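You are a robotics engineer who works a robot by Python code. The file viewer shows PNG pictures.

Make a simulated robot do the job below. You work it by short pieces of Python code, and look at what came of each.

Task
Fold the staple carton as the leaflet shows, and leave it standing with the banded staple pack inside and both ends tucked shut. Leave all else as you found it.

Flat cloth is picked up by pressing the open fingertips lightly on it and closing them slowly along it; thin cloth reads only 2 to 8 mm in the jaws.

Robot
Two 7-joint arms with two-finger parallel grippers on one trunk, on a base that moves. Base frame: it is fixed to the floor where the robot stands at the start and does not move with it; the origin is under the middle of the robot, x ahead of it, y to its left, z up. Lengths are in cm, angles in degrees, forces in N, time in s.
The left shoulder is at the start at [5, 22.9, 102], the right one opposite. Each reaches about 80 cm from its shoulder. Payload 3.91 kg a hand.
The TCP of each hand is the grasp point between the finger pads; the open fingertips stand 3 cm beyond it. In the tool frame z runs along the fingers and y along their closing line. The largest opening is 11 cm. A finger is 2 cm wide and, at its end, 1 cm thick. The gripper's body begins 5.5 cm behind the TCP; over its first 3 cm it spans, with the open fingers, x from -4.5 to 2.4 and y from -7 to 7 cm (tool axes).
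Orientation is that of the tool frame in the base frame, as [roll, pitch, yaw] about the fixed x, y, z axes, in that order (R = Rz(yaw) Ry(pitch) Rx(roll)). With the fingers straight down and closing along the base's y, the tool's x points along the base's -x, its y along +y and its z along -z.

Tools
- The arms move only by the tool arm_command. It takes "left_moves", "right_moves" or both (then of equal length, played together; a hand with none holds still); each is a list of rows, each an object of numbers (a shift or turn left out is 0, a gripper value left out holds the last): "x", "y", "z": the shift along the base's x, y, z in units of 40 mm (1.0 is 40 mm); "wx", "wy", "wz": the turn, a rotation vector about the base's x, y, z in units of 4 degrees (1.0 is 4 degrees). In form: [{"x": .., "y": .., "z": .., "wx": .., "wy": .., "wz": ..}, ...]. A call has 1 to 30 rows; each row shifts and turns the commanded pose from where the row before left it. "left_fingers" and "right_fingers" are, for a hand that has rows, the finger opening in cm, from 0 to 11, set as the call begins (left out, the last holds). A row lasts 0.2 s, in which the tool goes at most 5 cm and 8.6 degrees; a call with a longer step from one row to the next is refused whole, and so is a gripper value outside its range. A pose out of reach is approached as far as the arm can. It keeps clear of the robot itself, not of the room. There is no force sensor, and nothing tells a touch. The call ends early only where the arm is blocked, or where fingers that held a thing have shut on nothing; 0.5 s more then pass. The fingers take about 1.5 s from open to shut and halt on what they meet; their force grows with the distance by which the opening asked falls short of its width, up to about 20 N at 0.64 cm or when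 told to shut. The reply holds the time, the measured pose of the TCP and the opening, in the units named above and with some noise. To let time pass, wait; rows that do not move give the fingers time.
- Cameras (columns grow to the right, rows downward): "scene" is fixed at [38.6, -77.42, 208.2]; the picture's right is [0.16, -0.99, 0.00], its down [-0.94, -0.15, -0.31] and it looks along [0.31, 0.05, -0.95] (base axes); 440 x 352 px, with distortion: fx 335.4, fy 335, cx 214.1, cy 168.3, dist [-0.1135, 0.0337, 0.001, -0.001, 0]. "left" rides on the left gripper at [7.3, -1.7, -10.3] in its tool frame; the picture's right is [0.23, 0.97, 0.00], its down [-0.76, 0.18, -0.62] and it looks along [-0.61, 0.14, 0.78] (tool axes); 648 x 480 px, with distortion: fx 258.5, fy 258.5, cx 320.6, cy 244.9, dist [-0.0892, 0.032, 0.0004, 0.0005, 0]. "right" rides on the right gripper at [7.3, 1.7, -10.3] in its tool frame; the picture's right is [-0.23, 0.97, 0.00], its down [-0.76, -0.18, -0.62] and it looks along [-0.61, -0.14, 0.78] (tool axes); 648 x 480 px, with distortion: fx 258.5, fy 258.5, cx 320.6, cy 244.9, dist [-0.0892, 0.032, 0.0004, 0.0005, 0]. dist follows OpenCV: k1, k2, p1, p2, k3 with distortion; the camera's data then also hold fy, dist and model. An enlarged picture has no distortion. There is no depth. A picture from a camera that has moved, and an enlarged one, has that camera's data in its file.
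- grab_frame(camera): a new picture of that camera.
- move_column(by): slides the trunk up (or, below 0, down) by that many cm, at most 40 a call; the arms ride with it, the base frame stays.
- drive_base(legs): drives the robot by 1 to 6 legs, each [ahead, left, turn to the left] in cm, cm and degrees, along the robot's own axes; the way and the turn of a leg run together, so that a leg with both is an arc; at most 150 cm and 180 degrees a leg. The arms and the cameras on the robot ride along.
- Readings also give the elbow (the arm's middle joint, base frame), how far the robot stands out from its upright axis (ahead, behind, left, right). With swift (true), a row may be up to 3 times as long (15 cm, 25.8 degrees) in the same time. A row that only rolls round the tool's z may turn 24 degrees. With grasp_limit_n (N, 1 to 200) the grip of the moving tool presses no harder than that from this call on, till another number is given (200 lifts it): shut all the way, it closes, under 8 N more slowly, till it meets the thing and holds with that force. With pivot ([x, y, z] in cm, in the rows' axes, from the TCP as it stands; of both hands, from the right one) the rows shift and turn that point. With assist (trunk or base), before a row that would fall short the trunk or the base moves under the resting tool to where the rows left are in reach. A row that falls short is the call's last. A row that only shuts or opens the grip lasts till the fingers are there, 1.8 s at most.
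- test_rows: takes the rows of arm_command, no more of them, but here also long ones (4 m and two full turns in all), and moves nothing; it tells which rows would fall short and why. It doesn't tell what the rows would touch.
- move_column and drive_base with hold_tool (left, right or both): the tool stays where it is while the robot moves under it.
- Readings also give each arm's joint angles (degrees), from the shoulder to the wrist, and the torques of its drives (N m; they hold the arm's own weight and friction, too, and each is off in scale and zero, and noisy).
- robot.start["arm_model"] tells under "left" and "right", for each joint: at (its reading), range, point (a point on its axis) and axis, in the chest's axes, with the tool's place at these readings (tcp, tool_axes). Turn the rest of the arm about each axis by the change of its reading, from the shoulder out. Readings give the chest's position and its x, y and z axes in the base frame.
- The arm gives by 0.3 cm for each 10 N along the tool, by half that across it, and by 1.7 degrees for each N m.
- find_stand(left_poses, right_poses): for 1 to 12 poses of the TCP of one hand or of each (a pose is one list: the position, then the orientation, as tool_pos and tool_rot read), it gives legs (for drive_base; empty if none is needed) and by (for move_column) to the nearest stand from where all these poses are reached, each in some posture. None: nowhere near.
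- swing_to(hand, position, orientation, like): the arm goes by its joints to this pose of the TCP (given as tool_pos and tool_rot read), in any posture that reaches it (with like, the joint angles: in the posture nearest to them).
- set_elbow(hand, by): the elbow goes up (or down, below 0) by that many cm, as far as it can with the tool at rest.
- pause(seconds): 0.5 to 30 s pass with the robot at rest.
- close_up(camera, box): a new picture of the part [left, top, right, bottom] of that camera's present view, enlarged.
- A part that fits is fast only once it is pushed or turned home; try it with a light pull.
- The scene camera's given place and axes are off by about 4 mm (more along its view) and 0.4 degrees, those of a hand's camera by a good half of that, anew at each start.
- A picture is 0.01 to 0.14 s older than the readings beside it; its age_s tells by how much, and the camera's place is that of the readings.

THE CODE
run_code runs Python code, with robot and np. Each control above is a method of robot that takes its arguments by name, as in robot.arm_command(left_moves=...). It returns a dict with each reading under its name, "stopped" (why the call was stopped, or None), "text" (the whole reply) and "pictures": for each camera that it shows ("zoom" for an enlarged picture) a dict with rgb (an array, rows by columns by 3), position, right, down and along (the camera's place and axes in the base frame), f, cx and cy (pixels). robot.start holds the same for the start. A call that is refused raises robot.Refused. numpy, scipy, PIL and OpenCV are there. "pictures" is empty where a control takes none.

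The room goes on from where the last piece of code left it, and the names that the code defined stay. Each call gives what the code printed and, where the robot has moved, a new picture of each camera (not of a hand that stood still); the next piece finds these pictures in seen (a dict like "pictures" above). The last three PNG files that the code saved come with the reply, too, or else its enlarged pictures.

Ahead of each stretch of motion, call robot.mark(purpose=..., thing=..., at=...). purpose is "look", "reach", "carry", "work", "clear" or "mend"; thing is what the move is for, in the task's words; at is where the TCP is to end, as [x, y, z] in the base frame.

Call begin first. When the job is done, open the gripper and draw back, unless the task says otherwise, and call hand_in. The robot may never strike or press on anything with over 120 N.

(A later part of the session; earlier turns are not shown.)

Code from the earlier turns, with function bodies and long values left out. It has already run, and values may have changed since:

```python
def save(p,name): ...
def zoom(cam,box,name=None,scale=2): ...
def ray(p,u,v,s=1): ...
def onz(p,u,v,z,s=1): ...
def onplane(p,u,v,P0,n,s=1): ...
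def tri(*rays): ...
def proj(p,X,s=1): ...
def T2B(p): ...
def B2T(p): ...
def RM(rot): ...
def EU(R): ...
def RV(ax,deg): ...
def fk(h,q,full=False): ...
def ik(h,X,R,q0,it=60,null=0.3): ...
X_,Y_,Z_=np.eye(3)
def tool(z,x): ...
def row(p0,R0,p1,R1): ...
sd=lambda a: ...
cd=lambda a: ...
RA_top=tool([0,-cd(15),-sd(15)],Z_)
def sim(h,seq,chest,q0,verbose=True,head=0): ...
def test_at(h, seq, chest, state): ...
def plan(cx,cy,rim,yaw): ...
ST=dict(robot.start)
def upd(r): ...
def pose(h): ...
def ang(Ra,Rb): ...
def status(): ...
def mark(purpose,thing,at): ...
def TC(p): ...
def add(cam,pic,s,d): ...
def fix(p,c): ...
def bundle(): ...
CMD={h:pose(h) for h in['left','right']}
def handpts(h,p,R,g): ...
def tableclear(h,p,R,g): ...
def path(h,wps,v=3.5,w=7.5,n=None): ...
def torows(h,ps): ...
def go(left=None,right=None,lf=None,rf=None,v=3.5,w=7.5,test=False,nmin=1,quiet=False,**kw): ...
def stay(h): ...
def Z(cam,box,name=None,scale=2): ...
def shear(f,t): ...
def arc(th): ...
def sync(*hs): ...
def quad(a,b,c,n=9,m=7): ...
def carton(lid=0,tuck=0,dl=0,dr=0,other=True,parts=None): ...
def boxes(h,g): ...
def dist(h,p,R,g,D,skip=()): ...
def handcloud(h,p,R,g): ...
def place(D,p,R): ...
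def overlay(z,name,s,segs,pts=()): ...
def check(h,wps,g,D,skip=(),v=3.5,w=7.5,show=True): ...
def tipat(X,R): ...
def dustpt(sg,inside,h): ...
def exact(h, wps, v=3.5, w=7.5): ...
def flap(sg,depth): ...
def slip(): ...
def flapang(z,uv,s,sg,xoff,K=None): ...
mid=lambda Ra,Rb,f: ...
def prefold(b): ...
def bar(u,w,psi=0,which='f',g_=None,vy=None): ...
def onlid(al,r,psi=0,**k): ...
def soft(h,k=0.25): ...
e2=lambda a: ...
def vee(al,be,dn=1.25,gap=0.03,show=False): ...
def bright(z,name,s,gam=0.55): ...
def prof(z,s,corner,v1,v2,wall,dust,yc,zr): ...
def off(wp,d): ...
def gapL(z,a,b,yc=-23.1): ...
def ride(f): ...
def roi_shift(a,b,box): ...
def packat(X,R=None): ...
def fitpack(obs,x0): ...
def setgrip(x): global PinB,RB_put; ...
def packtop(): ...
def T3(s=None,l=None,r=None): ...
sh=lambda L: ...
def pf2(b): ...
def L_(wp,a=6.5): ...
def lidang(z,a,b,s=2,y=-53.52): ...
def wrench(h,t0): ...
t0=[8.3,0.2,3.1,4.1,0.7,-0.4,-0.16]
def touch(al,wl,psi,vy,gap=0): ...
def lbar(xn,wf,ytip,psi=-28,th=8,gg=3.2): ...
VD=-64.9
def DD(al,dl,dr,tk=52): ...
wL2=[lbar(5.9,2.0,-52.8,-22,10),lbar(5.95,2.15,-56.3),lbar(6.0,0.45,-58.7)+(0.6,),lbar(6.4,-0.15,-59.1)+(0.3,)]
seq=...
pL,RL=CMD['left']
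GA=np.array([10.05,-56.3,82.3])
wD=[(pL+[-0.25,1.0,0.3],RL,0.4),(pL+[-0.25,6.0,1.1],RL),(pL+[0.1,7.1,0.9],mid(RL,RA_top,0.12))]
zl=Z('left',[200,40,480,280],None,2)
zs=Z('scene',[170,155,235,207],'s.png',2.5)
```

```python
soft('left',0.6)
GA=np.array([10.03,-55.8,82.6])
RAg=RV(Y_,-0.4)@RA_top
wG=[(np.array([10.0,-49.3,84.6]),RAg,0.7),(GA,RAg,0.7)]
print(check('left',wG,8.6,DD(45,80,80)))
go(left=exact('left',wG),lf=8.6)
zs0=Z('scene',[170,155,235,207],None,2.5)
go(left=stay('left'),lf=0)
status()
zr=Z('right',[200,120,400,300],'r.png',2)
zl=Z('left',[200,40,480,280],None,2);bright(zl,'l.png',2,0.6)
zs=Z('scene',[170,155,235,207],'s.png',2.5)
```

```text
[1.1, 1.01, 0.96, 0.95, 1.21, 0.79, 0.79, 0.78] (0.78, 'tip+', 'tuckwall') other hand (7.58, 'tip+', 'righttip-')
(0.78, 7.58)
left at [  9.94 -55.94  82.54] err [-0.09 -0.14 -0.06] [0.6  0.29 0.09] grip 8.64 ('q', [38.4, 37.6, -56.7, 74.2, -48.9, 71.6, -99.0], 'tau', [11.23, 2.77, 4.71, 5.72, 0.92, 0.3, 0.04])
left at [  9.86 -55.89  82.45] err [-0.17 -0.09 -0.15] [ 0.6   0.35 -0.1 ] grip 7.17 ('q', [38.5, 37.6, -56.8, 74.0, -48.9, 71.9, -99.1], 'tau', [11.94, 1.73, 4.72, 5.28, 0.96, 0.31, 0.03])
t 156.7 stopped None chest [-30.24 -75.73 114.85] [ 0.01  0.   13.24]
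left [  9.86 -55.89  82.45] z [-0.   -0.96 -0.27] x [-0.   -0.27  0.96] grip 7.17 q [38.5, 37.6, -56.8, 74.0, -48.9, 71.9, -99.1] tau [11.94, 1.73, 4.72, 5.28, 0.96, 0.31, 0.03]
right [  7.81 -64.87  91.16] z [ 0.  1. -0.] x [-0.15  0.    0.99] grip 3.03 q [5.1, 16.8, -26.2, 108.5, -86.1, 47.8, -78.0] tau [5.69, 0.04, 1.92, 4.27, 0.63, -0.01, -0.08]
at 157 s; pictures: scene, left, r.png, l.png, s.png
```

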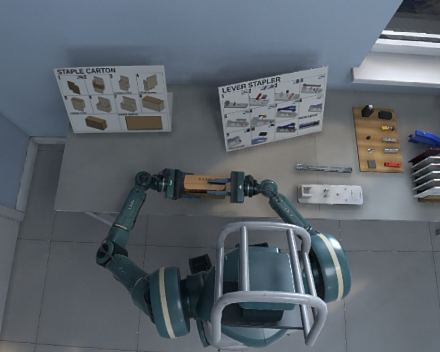

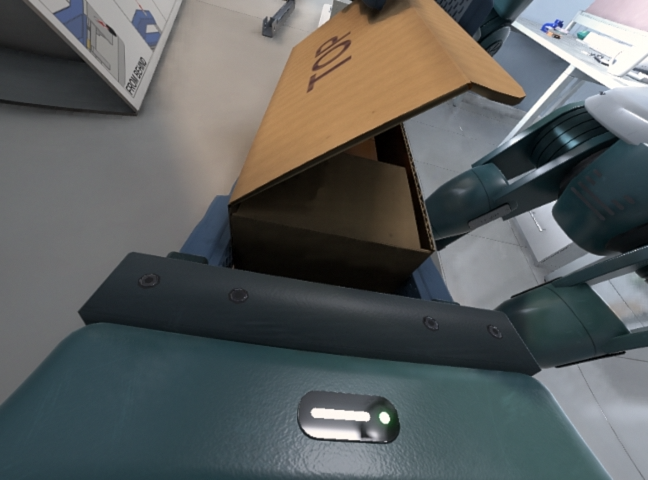

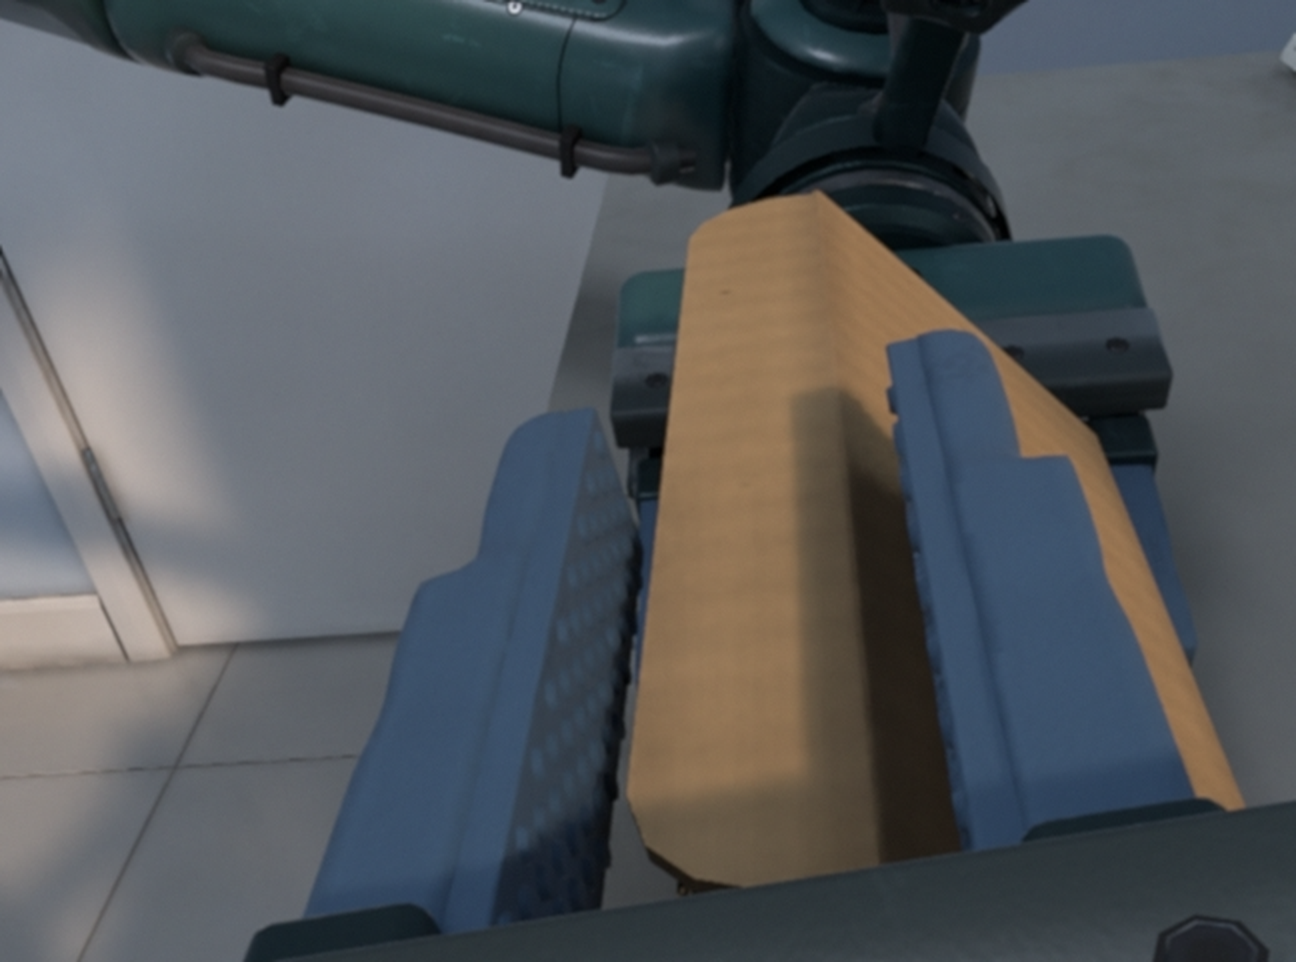

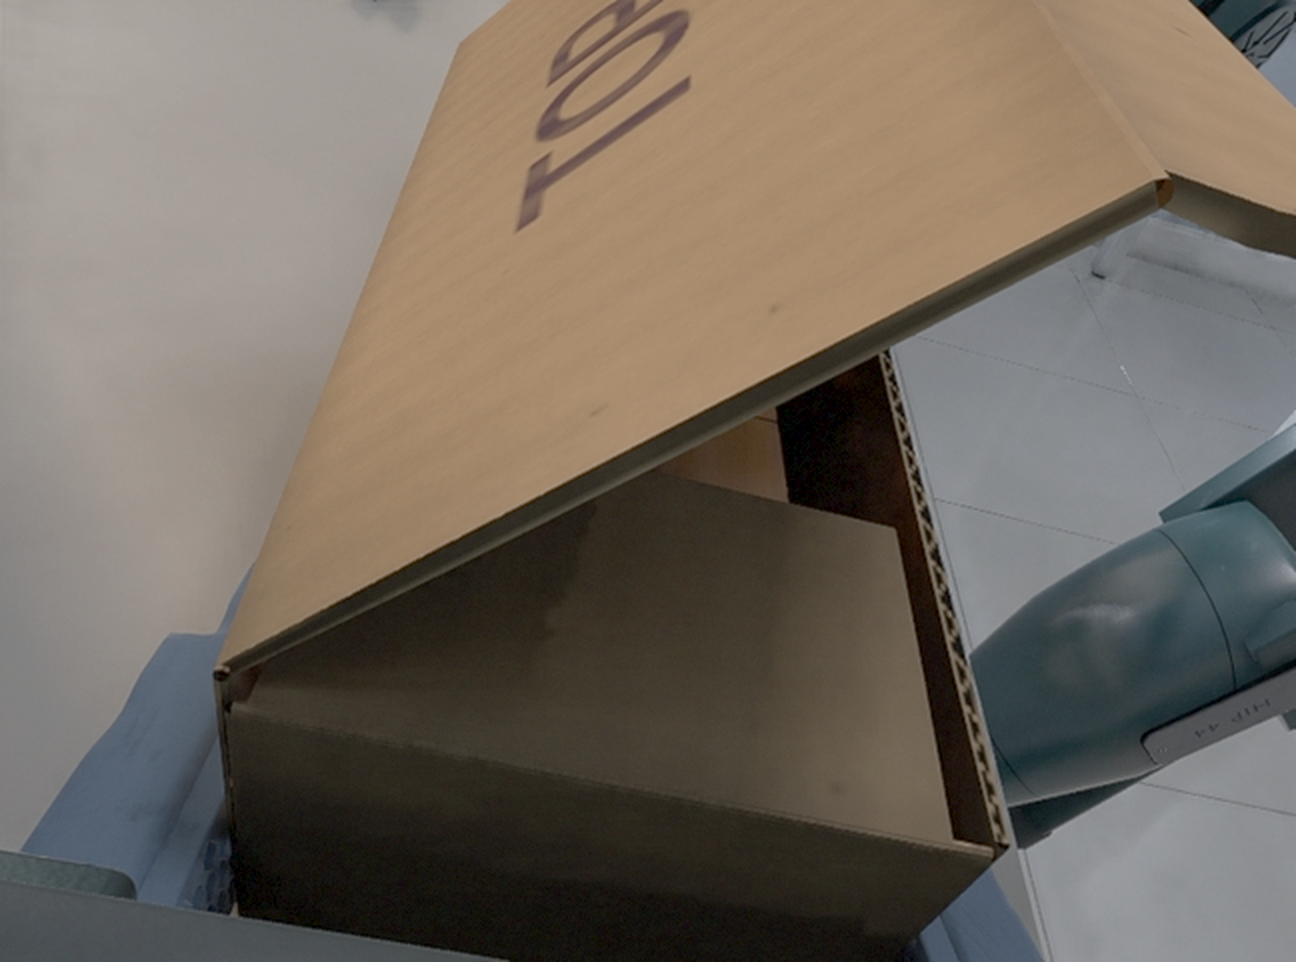

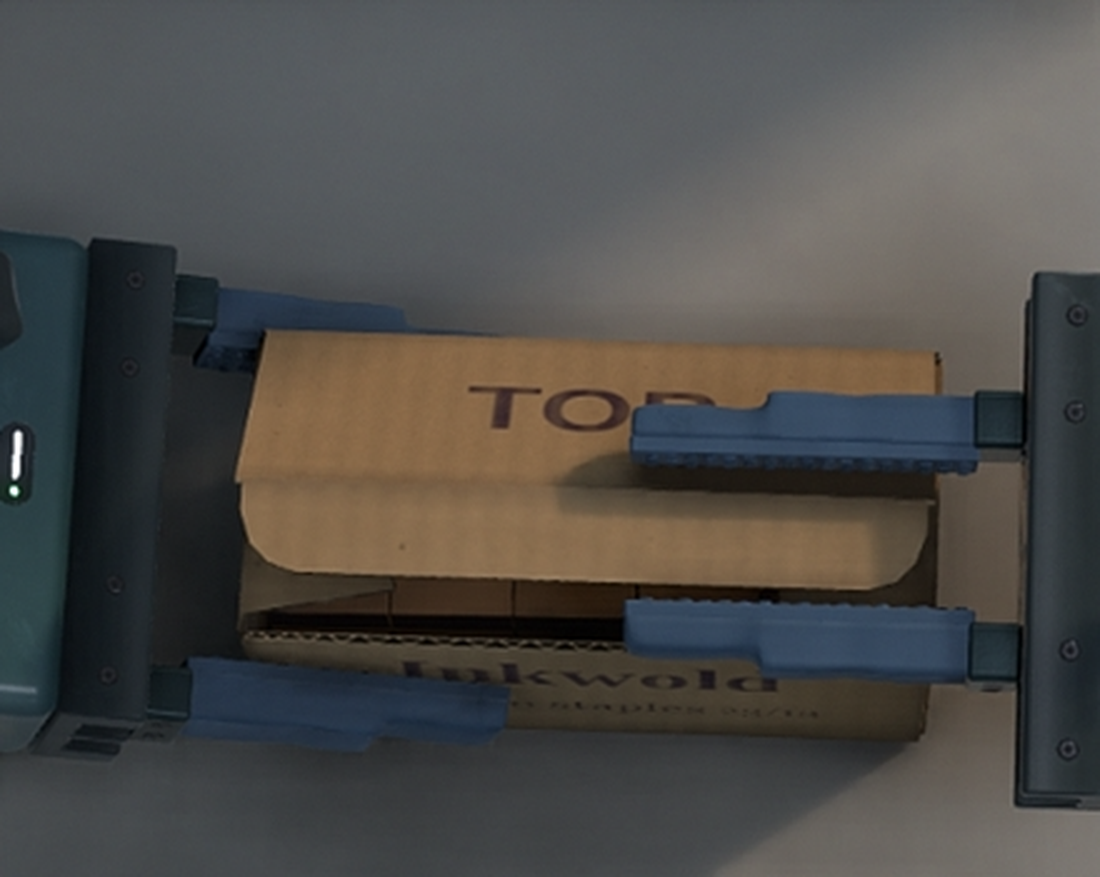

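```python
YL=-53.52
def PL(z,a,y=YL): return onplane(z,*a,[0,y,0],Y_,2)
hg=PL(zl,(221,674));cc=PL(zl,(1163,192));print('hinge',hg,'crease',cc,np.linalg.norm(cc-hg),np.degrees(np.arctan2(cc[2]-hg[2],hg[0]-cc[0])))
print('wall outer',PL(zl,(1008,846),-53.4),'inner',PL(zl,(992,843),-53.45),'dust edge',PL(zl,(953,838),-53.45))
for al,be in[(22,52),(21.5,65),(20.5,78),(19.5,89),(18.5,98),(18,104),(16.5,103.3),(14,101.5),(11,99.5)]: vee(al,be,1.3,0,True)
```

```text
hinge [ 13.35 -53.52  85.86] crease [  8.45 -53.52  90.76] 6.926515885351907 45.00443991868628
wall outer [  6.14 -53.4   85.71] inner [  6.26 -53.45  85.66] dust edge [  6.64 -53.45  85.62]
22 52 En [7.48 1.98] tip [7.99 1.57] r 4.81 psi 1.7
21.5 65 En [7.33 1.66] tip [7.74 1.15] r 4.64 psi -2.3
20.5 78 En [7.14 1.33] tip [7.42 0.74] r 4.42 psi -5.6
19.5 89 En [6.95 1.08] tip [7.09 0.44] r 4.2 psi -7.6
18.5 98 En [6.77 0.9 ] tip [6.8  0.24] r 3.99 psi -8.6
18 104 En [6.65 0.81] tip [6.6  0.16] r 3.85 psi -8.8
16.5 103.3 En [6.68 0.64] tip [ 6.63 -0.02] r 3.87 psi -10.3
14 101.5 En [6.74 0.35] tip [ 6.68 -0.3 ] r 3.91 psi -12.9
11 99.5 En [6.8 0. ] tip [ 6.73 -0.65] r 3.96 psi -16.0
at 157 s; pictures: none, as the robot has not moved
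```

```python
CMD['right']=(CMD['right'][0]+[-0.07,0.05,-0.02],CMD['right'][1])
VY=VD;H0=np.array([13.5,-61.05,86.12])
mark('work','top lid and tuck flap',onlid(0,6.3,-2)[0])
wT=[onlid(38,5.9,-4),onlid(30,5.9,0),onlid(25,5.8,0),onlid(23,5.5,0)]+[off(vee(al,be,1.3,0),[0.15*k,0,0])+(0.5,) for al,be,k in[(22,52,0),(21.5,65,.4),(20.8,78,.8),(20,89,1),(19.5,95,1)]]
go(right=wT,v=0.8)
status();wrench('right',t0)
zl=Z('left',[220,100,480,280],None,2);bright(zl,'l.png',2,0.6)
zr=Z('right',[200,120,400,300],'r.png',2)
```

```text
right at [  8.14 -64.88  88.19] err [-0.06  0.02 -0.16] [-0.03  0.17 -0.1 ] grip 3.07 ('q', [3.9, 14.9, -25.1, 103.3, -83.4, 49.8, -84.2], 'tau', [7.06, -0.5, 3.73, 3.44, 0.27, -0.99, -0.21])
t 158.7 stopped None chest [-30.26 -75.74 114.86] [ 0.01 -0.01 13.24]
left [  9.85 -55.87  82.63] z [ 0.   -0.96 -0.27] x [ 0.   -0.27  0.96] grip 7.17 q [38.4, 37.7, -56.7, 74.1, -48.9, 71.5, -98.8] tau [11.19, 1.99, 4.39, 5.78, 1.03, 1.06, -0.21]
right [  8.14 -64.88  88.19] z [ 0.  1. -0.] x [-0.13  0.    0.99] grip 3.07 q [3.9, 14.9, -25.1, 103.3, -83.4, 49.8, -84.2] tau [7.06, -0.5, 3.73, 3.44, 0.27, -0.99, -0.21]
force by hand (T) [ 1.28  1.57 -1.85] resid [-1.02 -0.83  0.73  0.18 -0.13 -0.44 -0.05]
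at 159 s; pictures: scene, right, l.png, r.png
```

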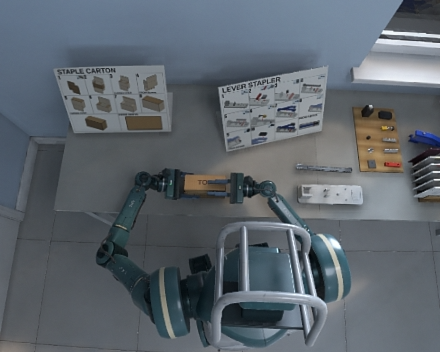

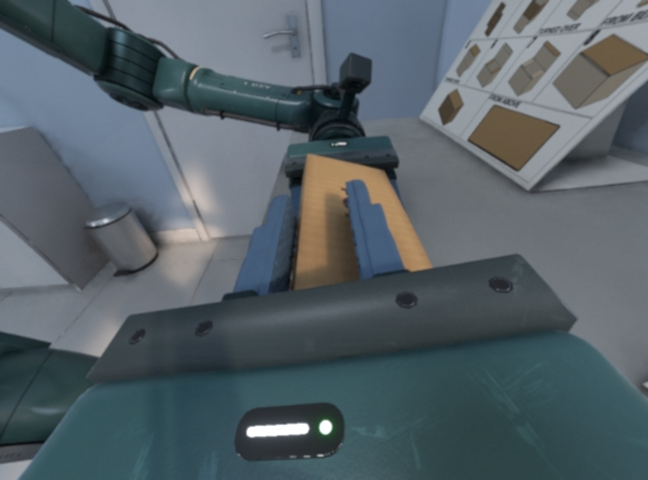

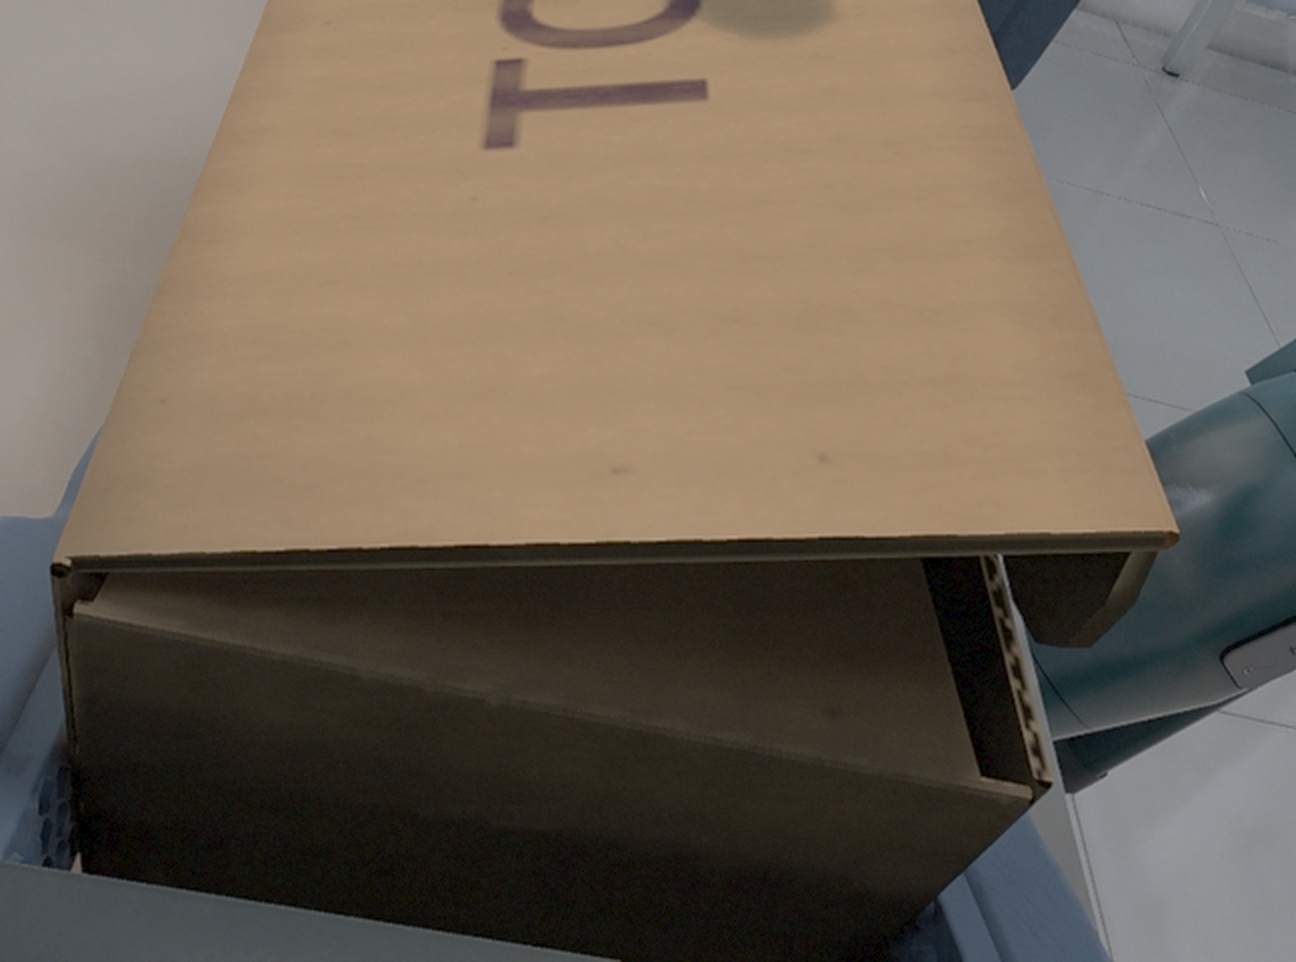

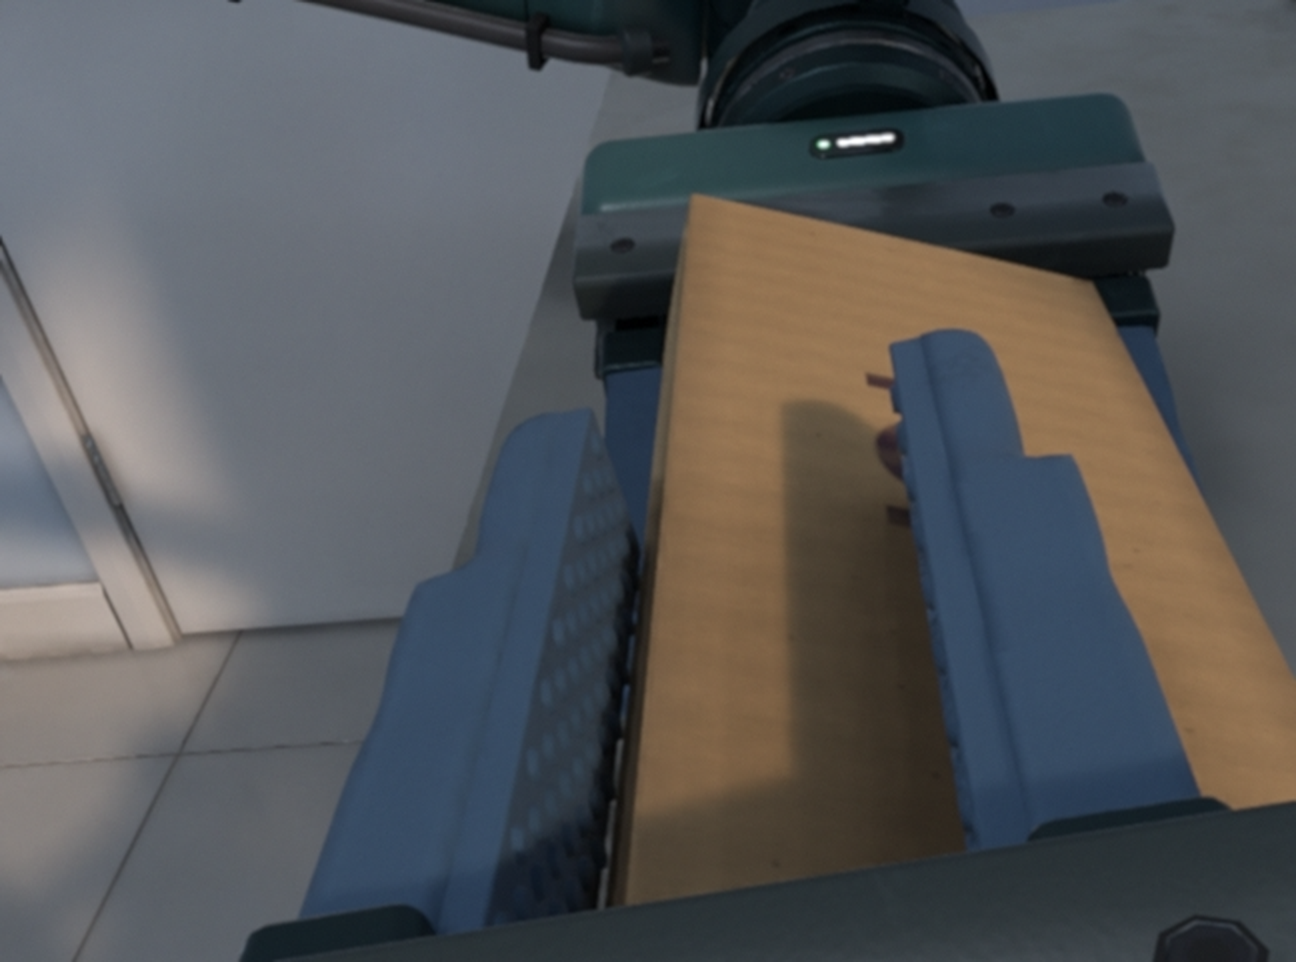

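```python
hg=PL(zl,(60,569));cc=PL(zl,(1168,540));print('hinge',hg,'crease',cc,np.linalg.norm(cc-hg),np.degrees(np.arctan2(cc[2]-hg[2],hg[0]-cc[0])))
def uw(P): return np.round([hg[0]-P[0],P[2]-hg[2]],2)
print('C',uw(cc),'v1',[uw(PL(zl,q,YL-0.08)) for q in[(1104,601),(1135,604)]],'v2',[uw(PL(zl,q,YL-0.25)) for q in[(1066,644),(1094,646)]])
wo=PL(zl,(1050,783),-53.4);print('wall outer',uw(wo),'inner',uw(PL(zl,(1032,779),-53.4)),'dust',uw(PL(zl,(981,776),-53.45)))
zl2=Z('left',[400,195,475,262],None,2);bright(zl2,'l.png',2,0.5)
zs=Z('scene',[178,175,230,205],'s.png',3)
```

```text
hinge [ 13.45 -53.52  86.03] crease [  7.05 -53.52  88.21] 6.766567853836661 18.779498972544552
C [6.41 2.18] v1 [array([6.43, 1.57]), array([6.62, 1.6 ])] v2 [array([6.58, 1.  ]), array([6.76, 1.03])]
wall outer [ 7.02 -0.  ] inner [6.87 0.  ] dust [ 6.56 -0.14]
at 159 s; pictures: l.png, s.png
```

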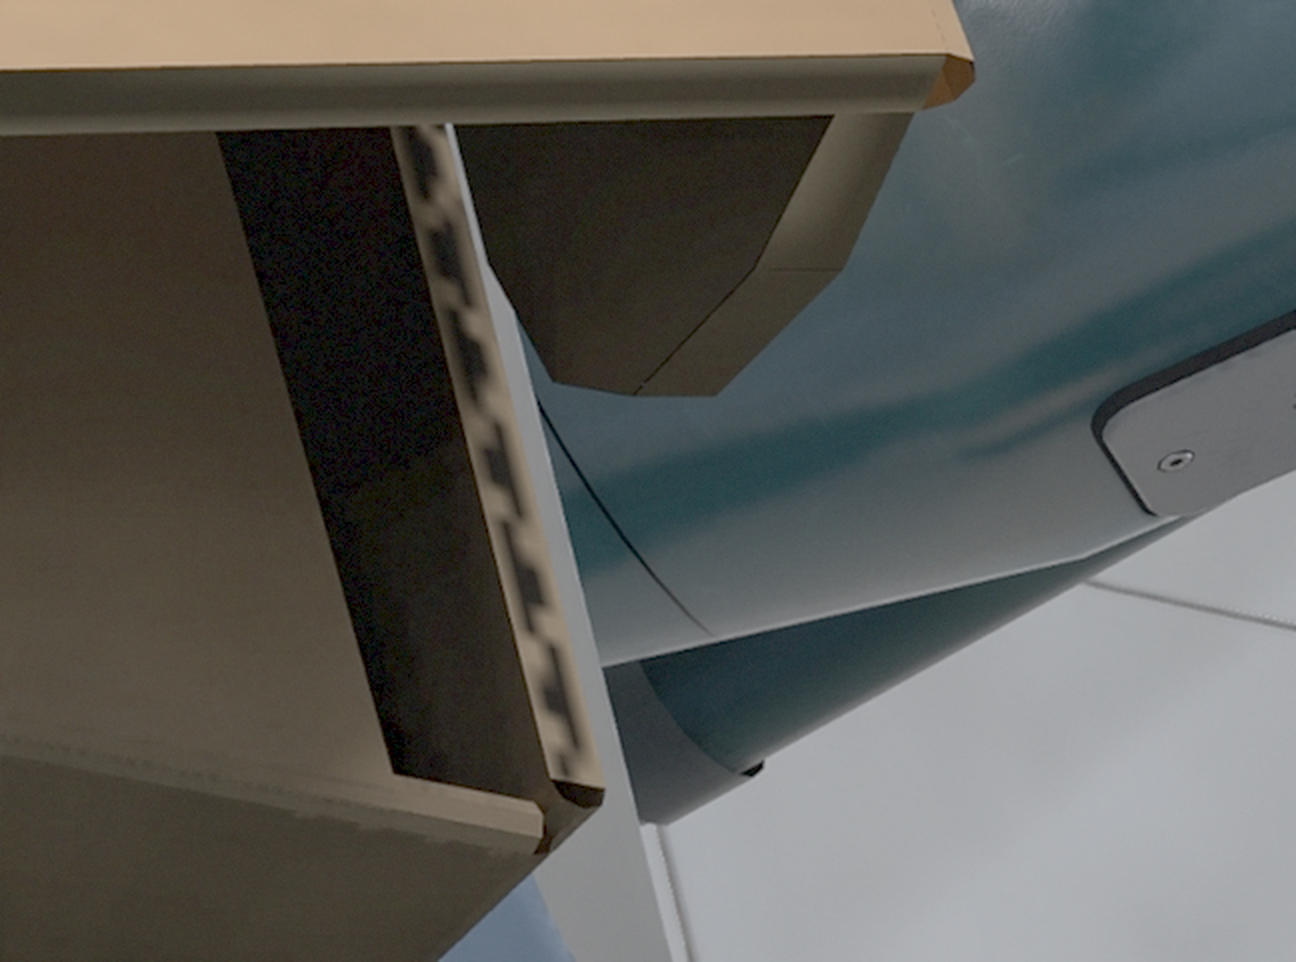

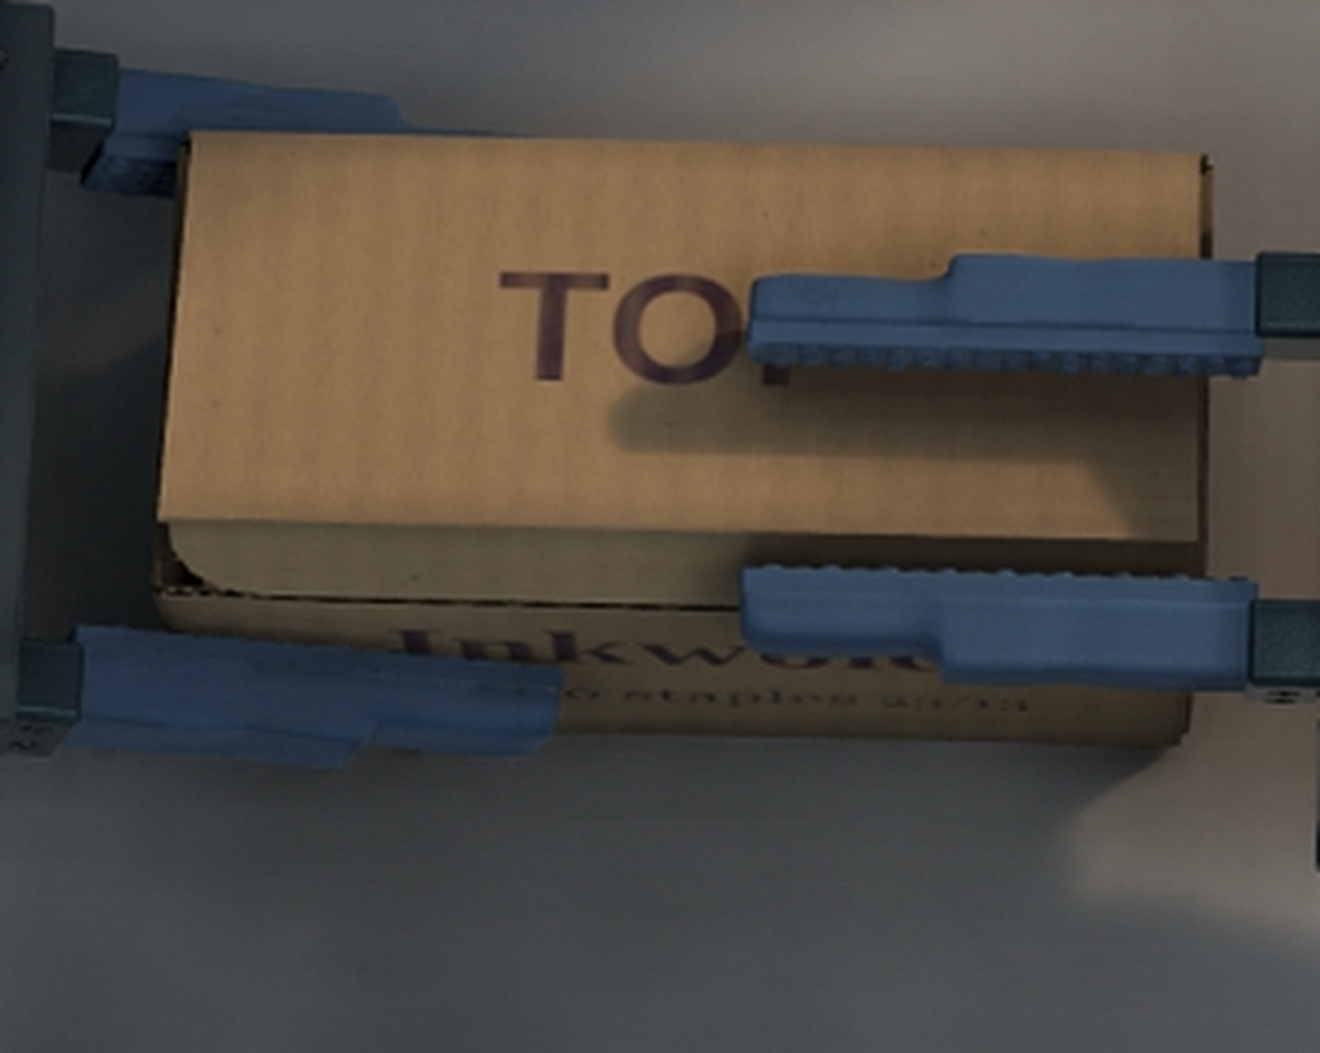

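```python
o=[0.16,0,0]
go(right=[off(vee(19,101,1.3,0),o),off(vee(17.3,102.3,1.3,0),o)],v=0.2)
wrench('right',t0)
zl2=Z('left',[400,195,475,262],None,2);bright(zl2,'l.png',2,0.5)
zs=Z('scene',[178,175,230,205],'s.png',3)
```

```text
right at [  8.19 -64.97  87.95] err [-0.11 -0.07 -0.14] [-0.07  0.29  0.39] grip 3.14 ('q', [4.1, 14.8, -25.0, 102.5, -82.9, 50.4, -86.8], 'tau', [6.85, -0.21, 3.96, 2.7, 0.16, -0.95, -0.22])
force by hand (T) [ 2.21  1.77 -3.23] resid [-1.01 -0.89  0.81  0.09 -0.01 -0.27 -0.06]
at 160 s; pictures: scene, l.png, s.png
```

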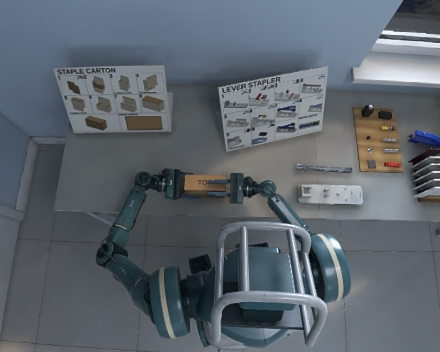

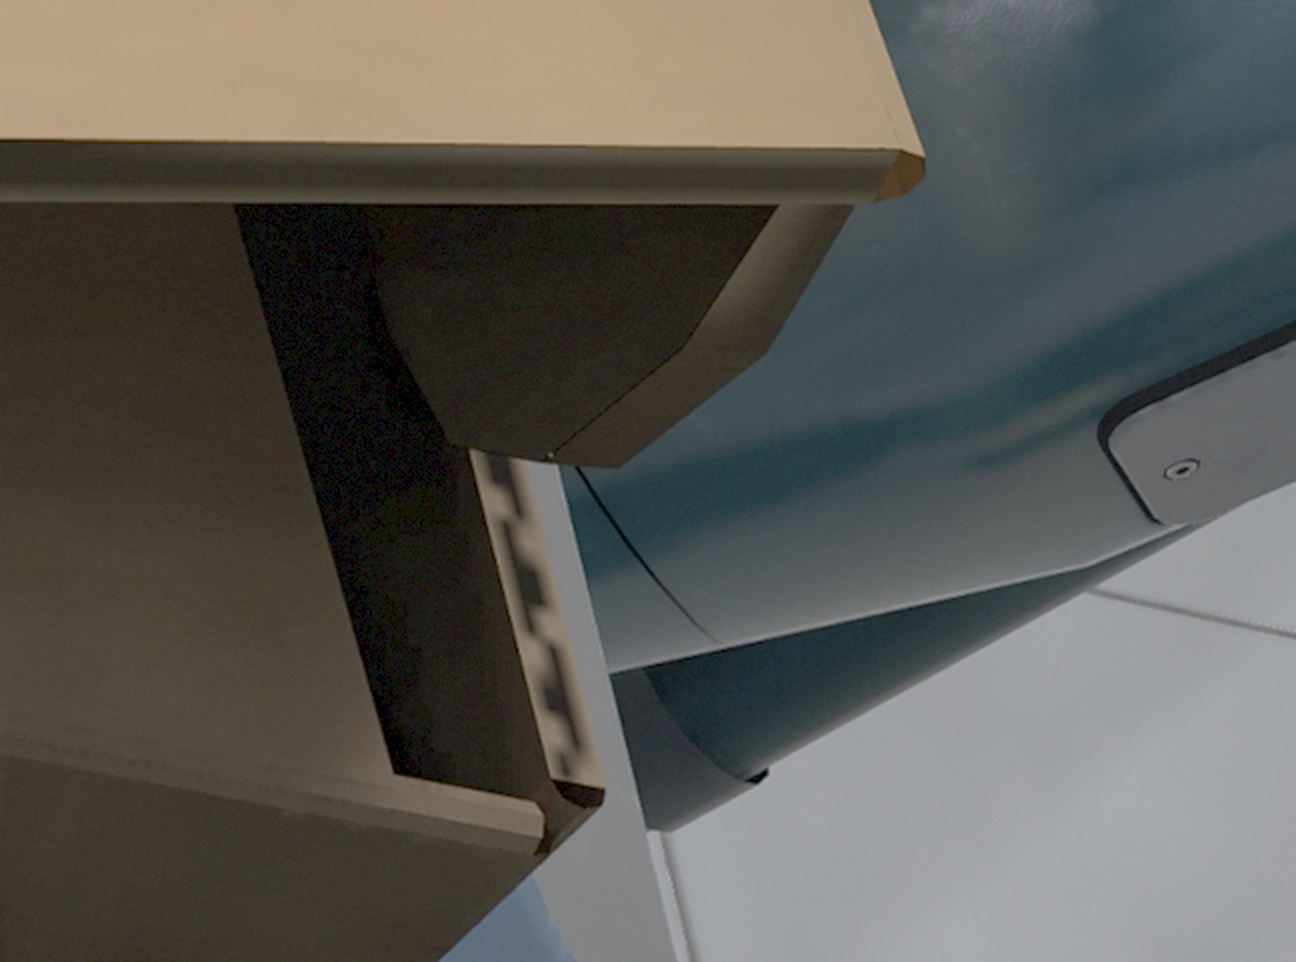

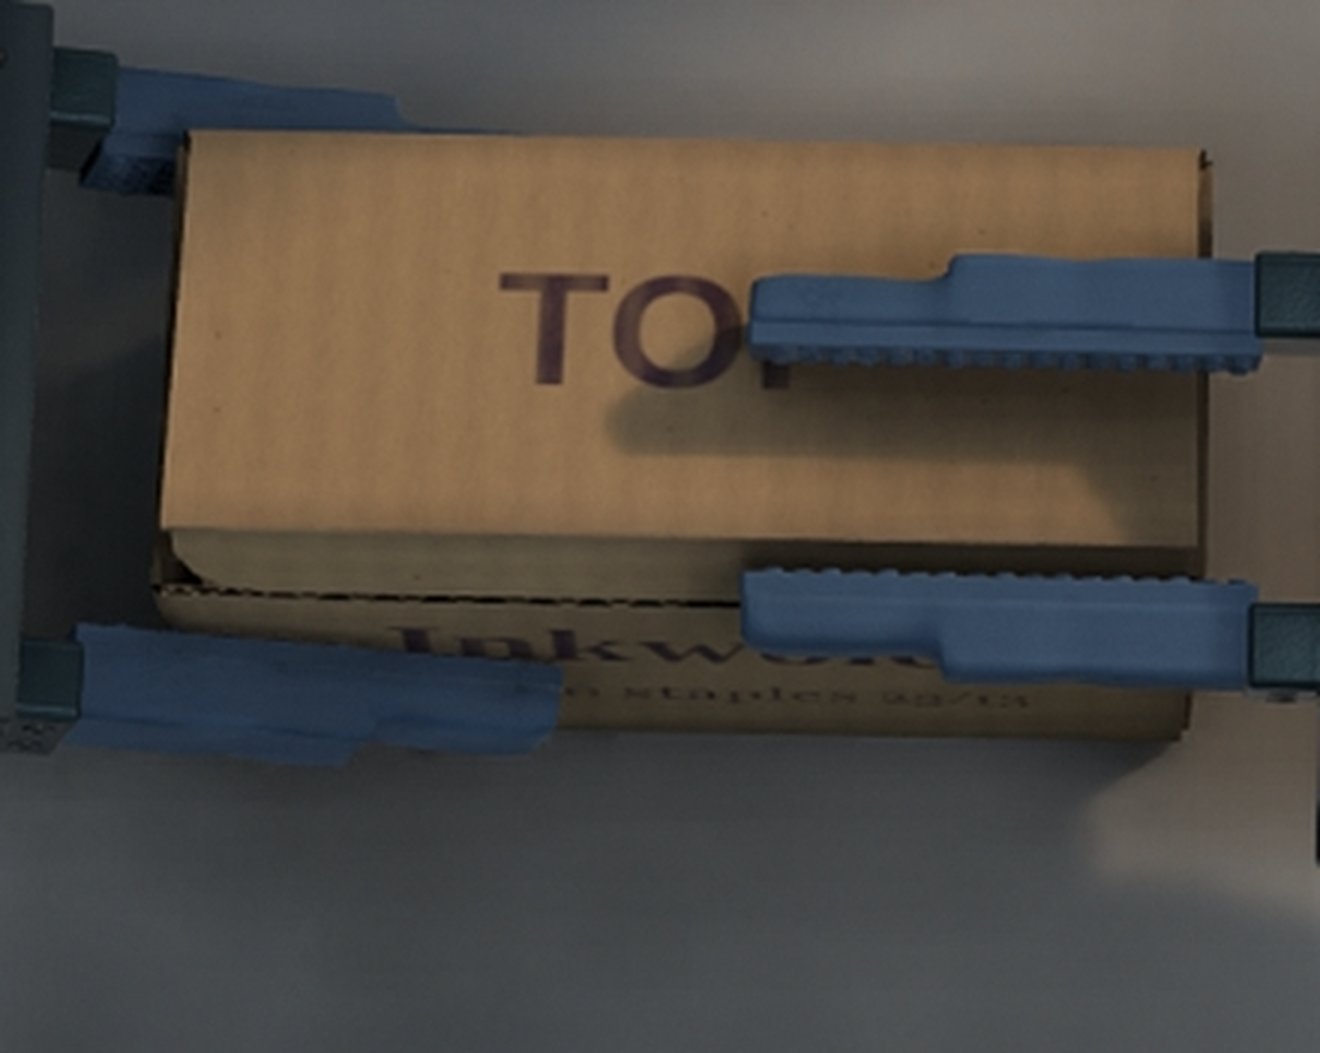

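```python
def prof2(z,C,v1,v2,wi=(553,779),wo=(603,787),du=(394,773)):
    # pixel rays in the tool's frame of the earlier picture zl (the carton is fixed in the left hand)
    zz=dict(z);zz['position']=zl['position']
    f=lambda q,y:uw(PL(zz,q,y))
    Wi=f(wi,-53.42);c=f(C,YL);a=[f(q,YL-0.08) for q in v1];b=[f(q,YL-0.25) for q in v2]
    d=np.mean(b,0)-c;d/=np.linalg.norm(d)
    print('wall in',Wi,'out',f(wo,-53.42),'dust',f(du,-53.45),'C',c,'alpha',np.degrees(np.arctan2(c[1],c[0])),'v1',a,'v2',b,'dir',np.degrees(np.arctan2(d[1],d[0])),'tip',c+1.95*d)
prof2(zl2,(889,176),[(683,348),(765,353)],[(541,463),(621,467)])
```

```text
wall in [6.89 0.01] out [7.02 0.02] dust [ 6.55 -0.13] C [6.45 1.94] alpha 16.73998354703215 v1 [array([6.43, 1.3 ]), array([6.6 , 1.34])] v2 [array([6.49, 0.7 ]), array([6.67, 0.75])] dir -83.8928218883949 tip [6.66 0.  ]
at 160 s; pictures: none, as the robot has not moved
```

```python
o=[0.18,0,0]
go(right=[off(vee(15.5,102,1.3,0),o),off(vee(13.5,101,1.3,0),o),off(vee(12,100,1.25,0),o)],v=0.25)
wrench('right',t0)
zl2=Z('left',[400,195,475,262],None,2);bright(zl2,'l.png',2,0.5)
zs=Z('scene',[178,175,230,205],'s.png',3)
```

```text
right at [  7.97 -64.85  87.92] err [-0.16  0.05  0.29] [0.07 0.09 0.21] grip 3.2 ('q', [3.6, 14.4, -24.9, 102.5, -82.9, 50.2, -91.8], 'tau', [4.59, 2.13, 2.68, 0.5, -0.95, -0.71, -0.2])
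force by hand (T) [ 0.77  0.31 -9.44] resid [-0.64 -0.39  0.33  0.28 -0.28 -0.54 -0.04]
at 160 s; pictures: scene, right, l.png, s.png
```

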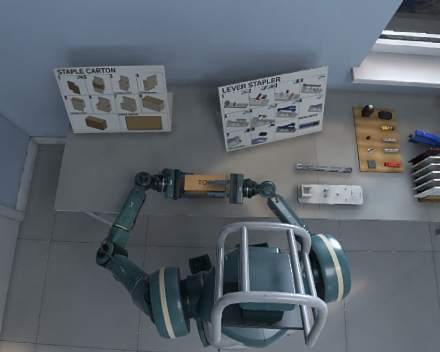

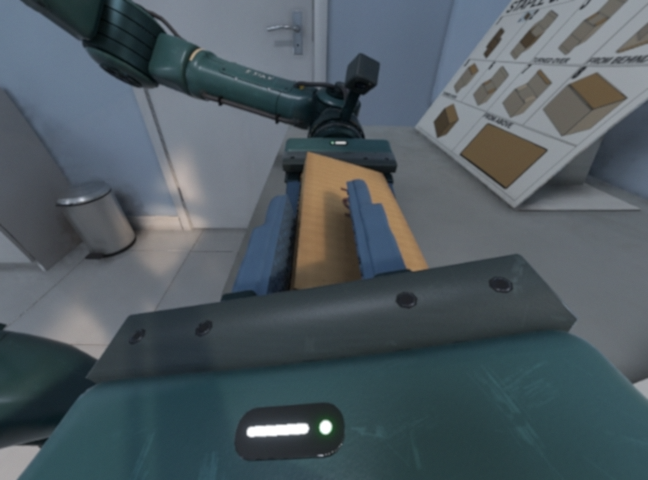

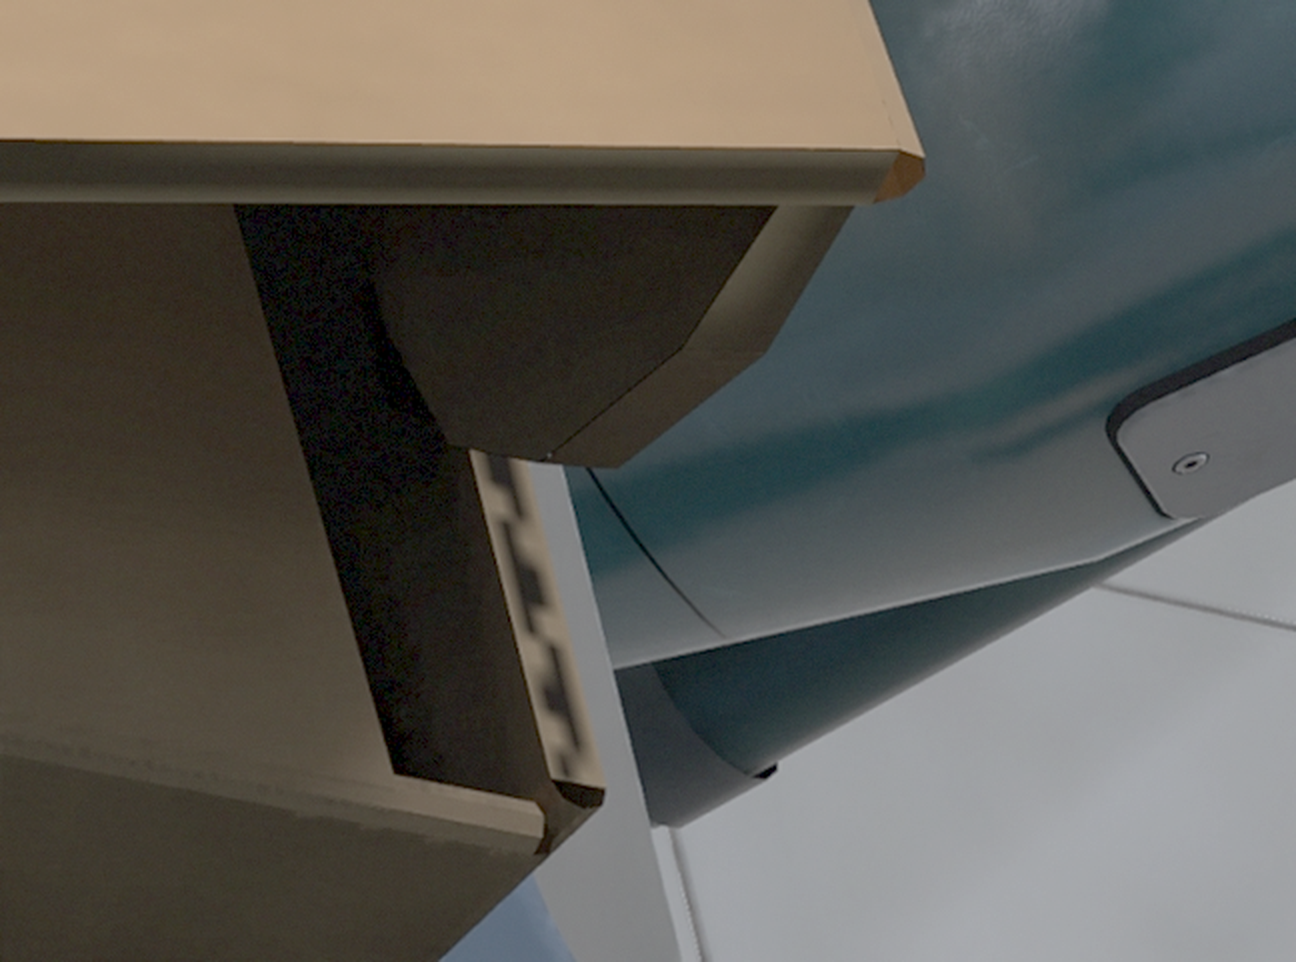

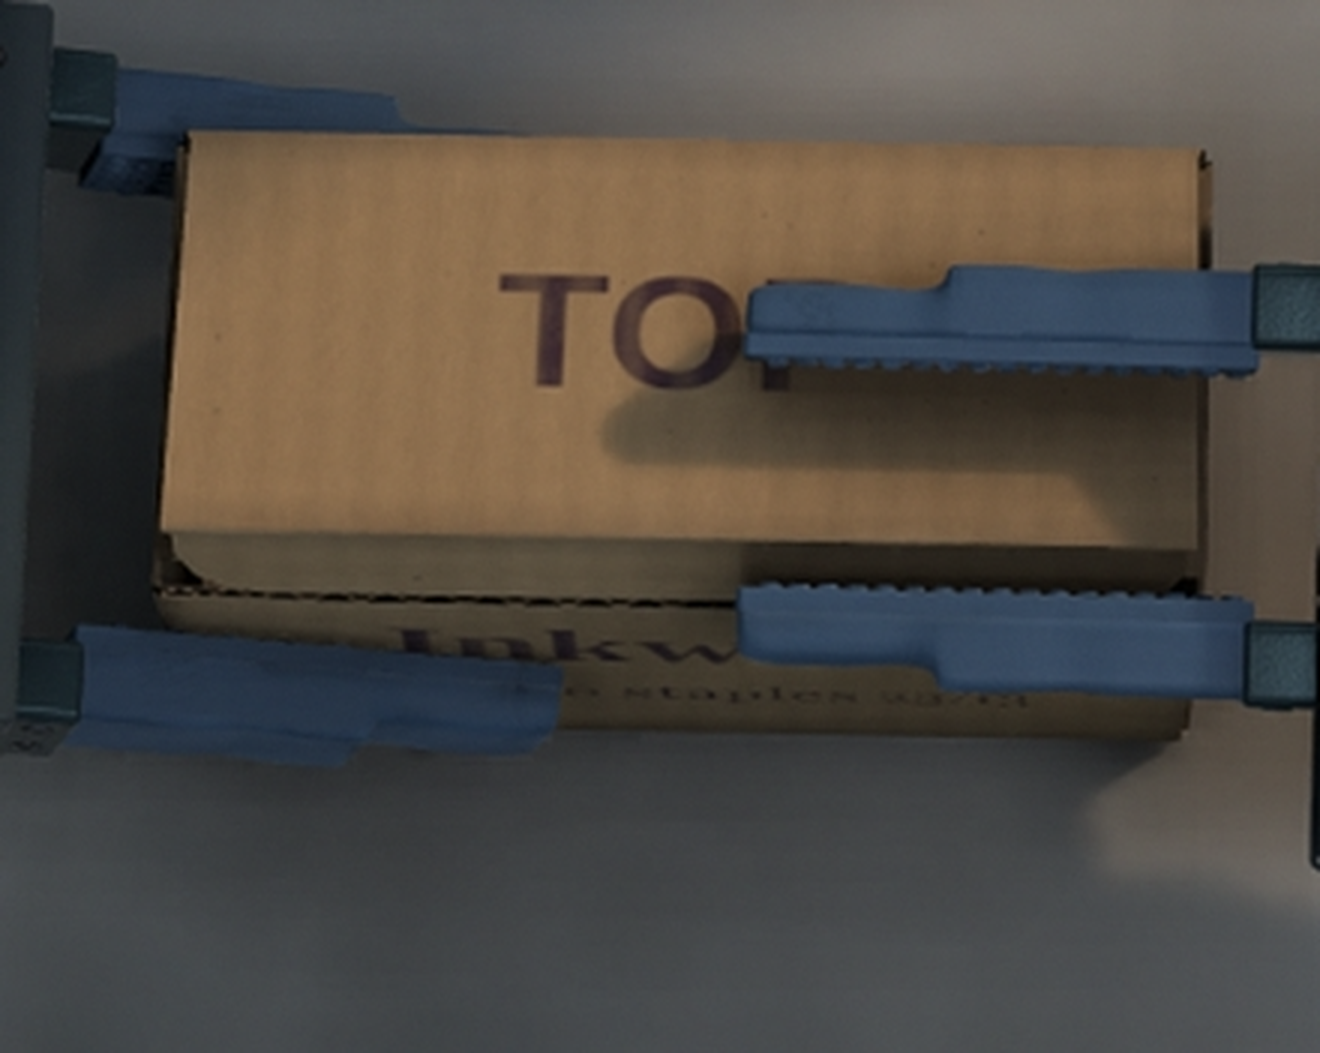

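```python
zz=dict(zl2);zz['position']=zl['position']
Wi=PL(zz,(553,779),-53.42);print('at rim height: tuck inner',onz(zz,375,280,Wi[2],2),'wall inner',onz(zz,432,280,Wi[2],2),'dust',onz(zz,258,280,Wi[2]-0.1,2))
wM=[off(vee(18.3,102,1.3,0),[0.2,0,0]),off(vee(18.7,102.5,1.3,0),[0.36,0,-0.03])+(0.4,)]
mark('mend','top tuck flap',wM[-1][0])
go(right=exact('right',wM,v=0.25),v=0.25)
wrench('right',t0)
zl2=Z('left',[400,195,475,262],None,2);bright(zl2,'l.png',2,0.45)
zs=Z('scene',[178,175,230,205],'s.png',3)
```

```text
at rim height: tuck inner [  6.76 -55.05  86.02] wall inner [  6.58 -55.1   86.02] dust [  7.04 -55.06  85.92]
right at [  8.42 -64.87  88.08] err [-0.13  0.03 -0.11] [-0.06 -0.03  0.3 ] grip 3.14 ('q', [4.6, 14.9, -25.2, 102.4, -82.7, 50.2, -85.4], 'tau', [6.74, 1.39, 4.57, 2.51, -0.06, -1.4, -0.06])
force by hand (T) [ 2.57 -2.01 -3.65] resid [-0.82 -0.5   0.43  0.28 -0.16 -0.68  0.1 ]
at 162 s; pictures: scene, right, l.png, s.png
```

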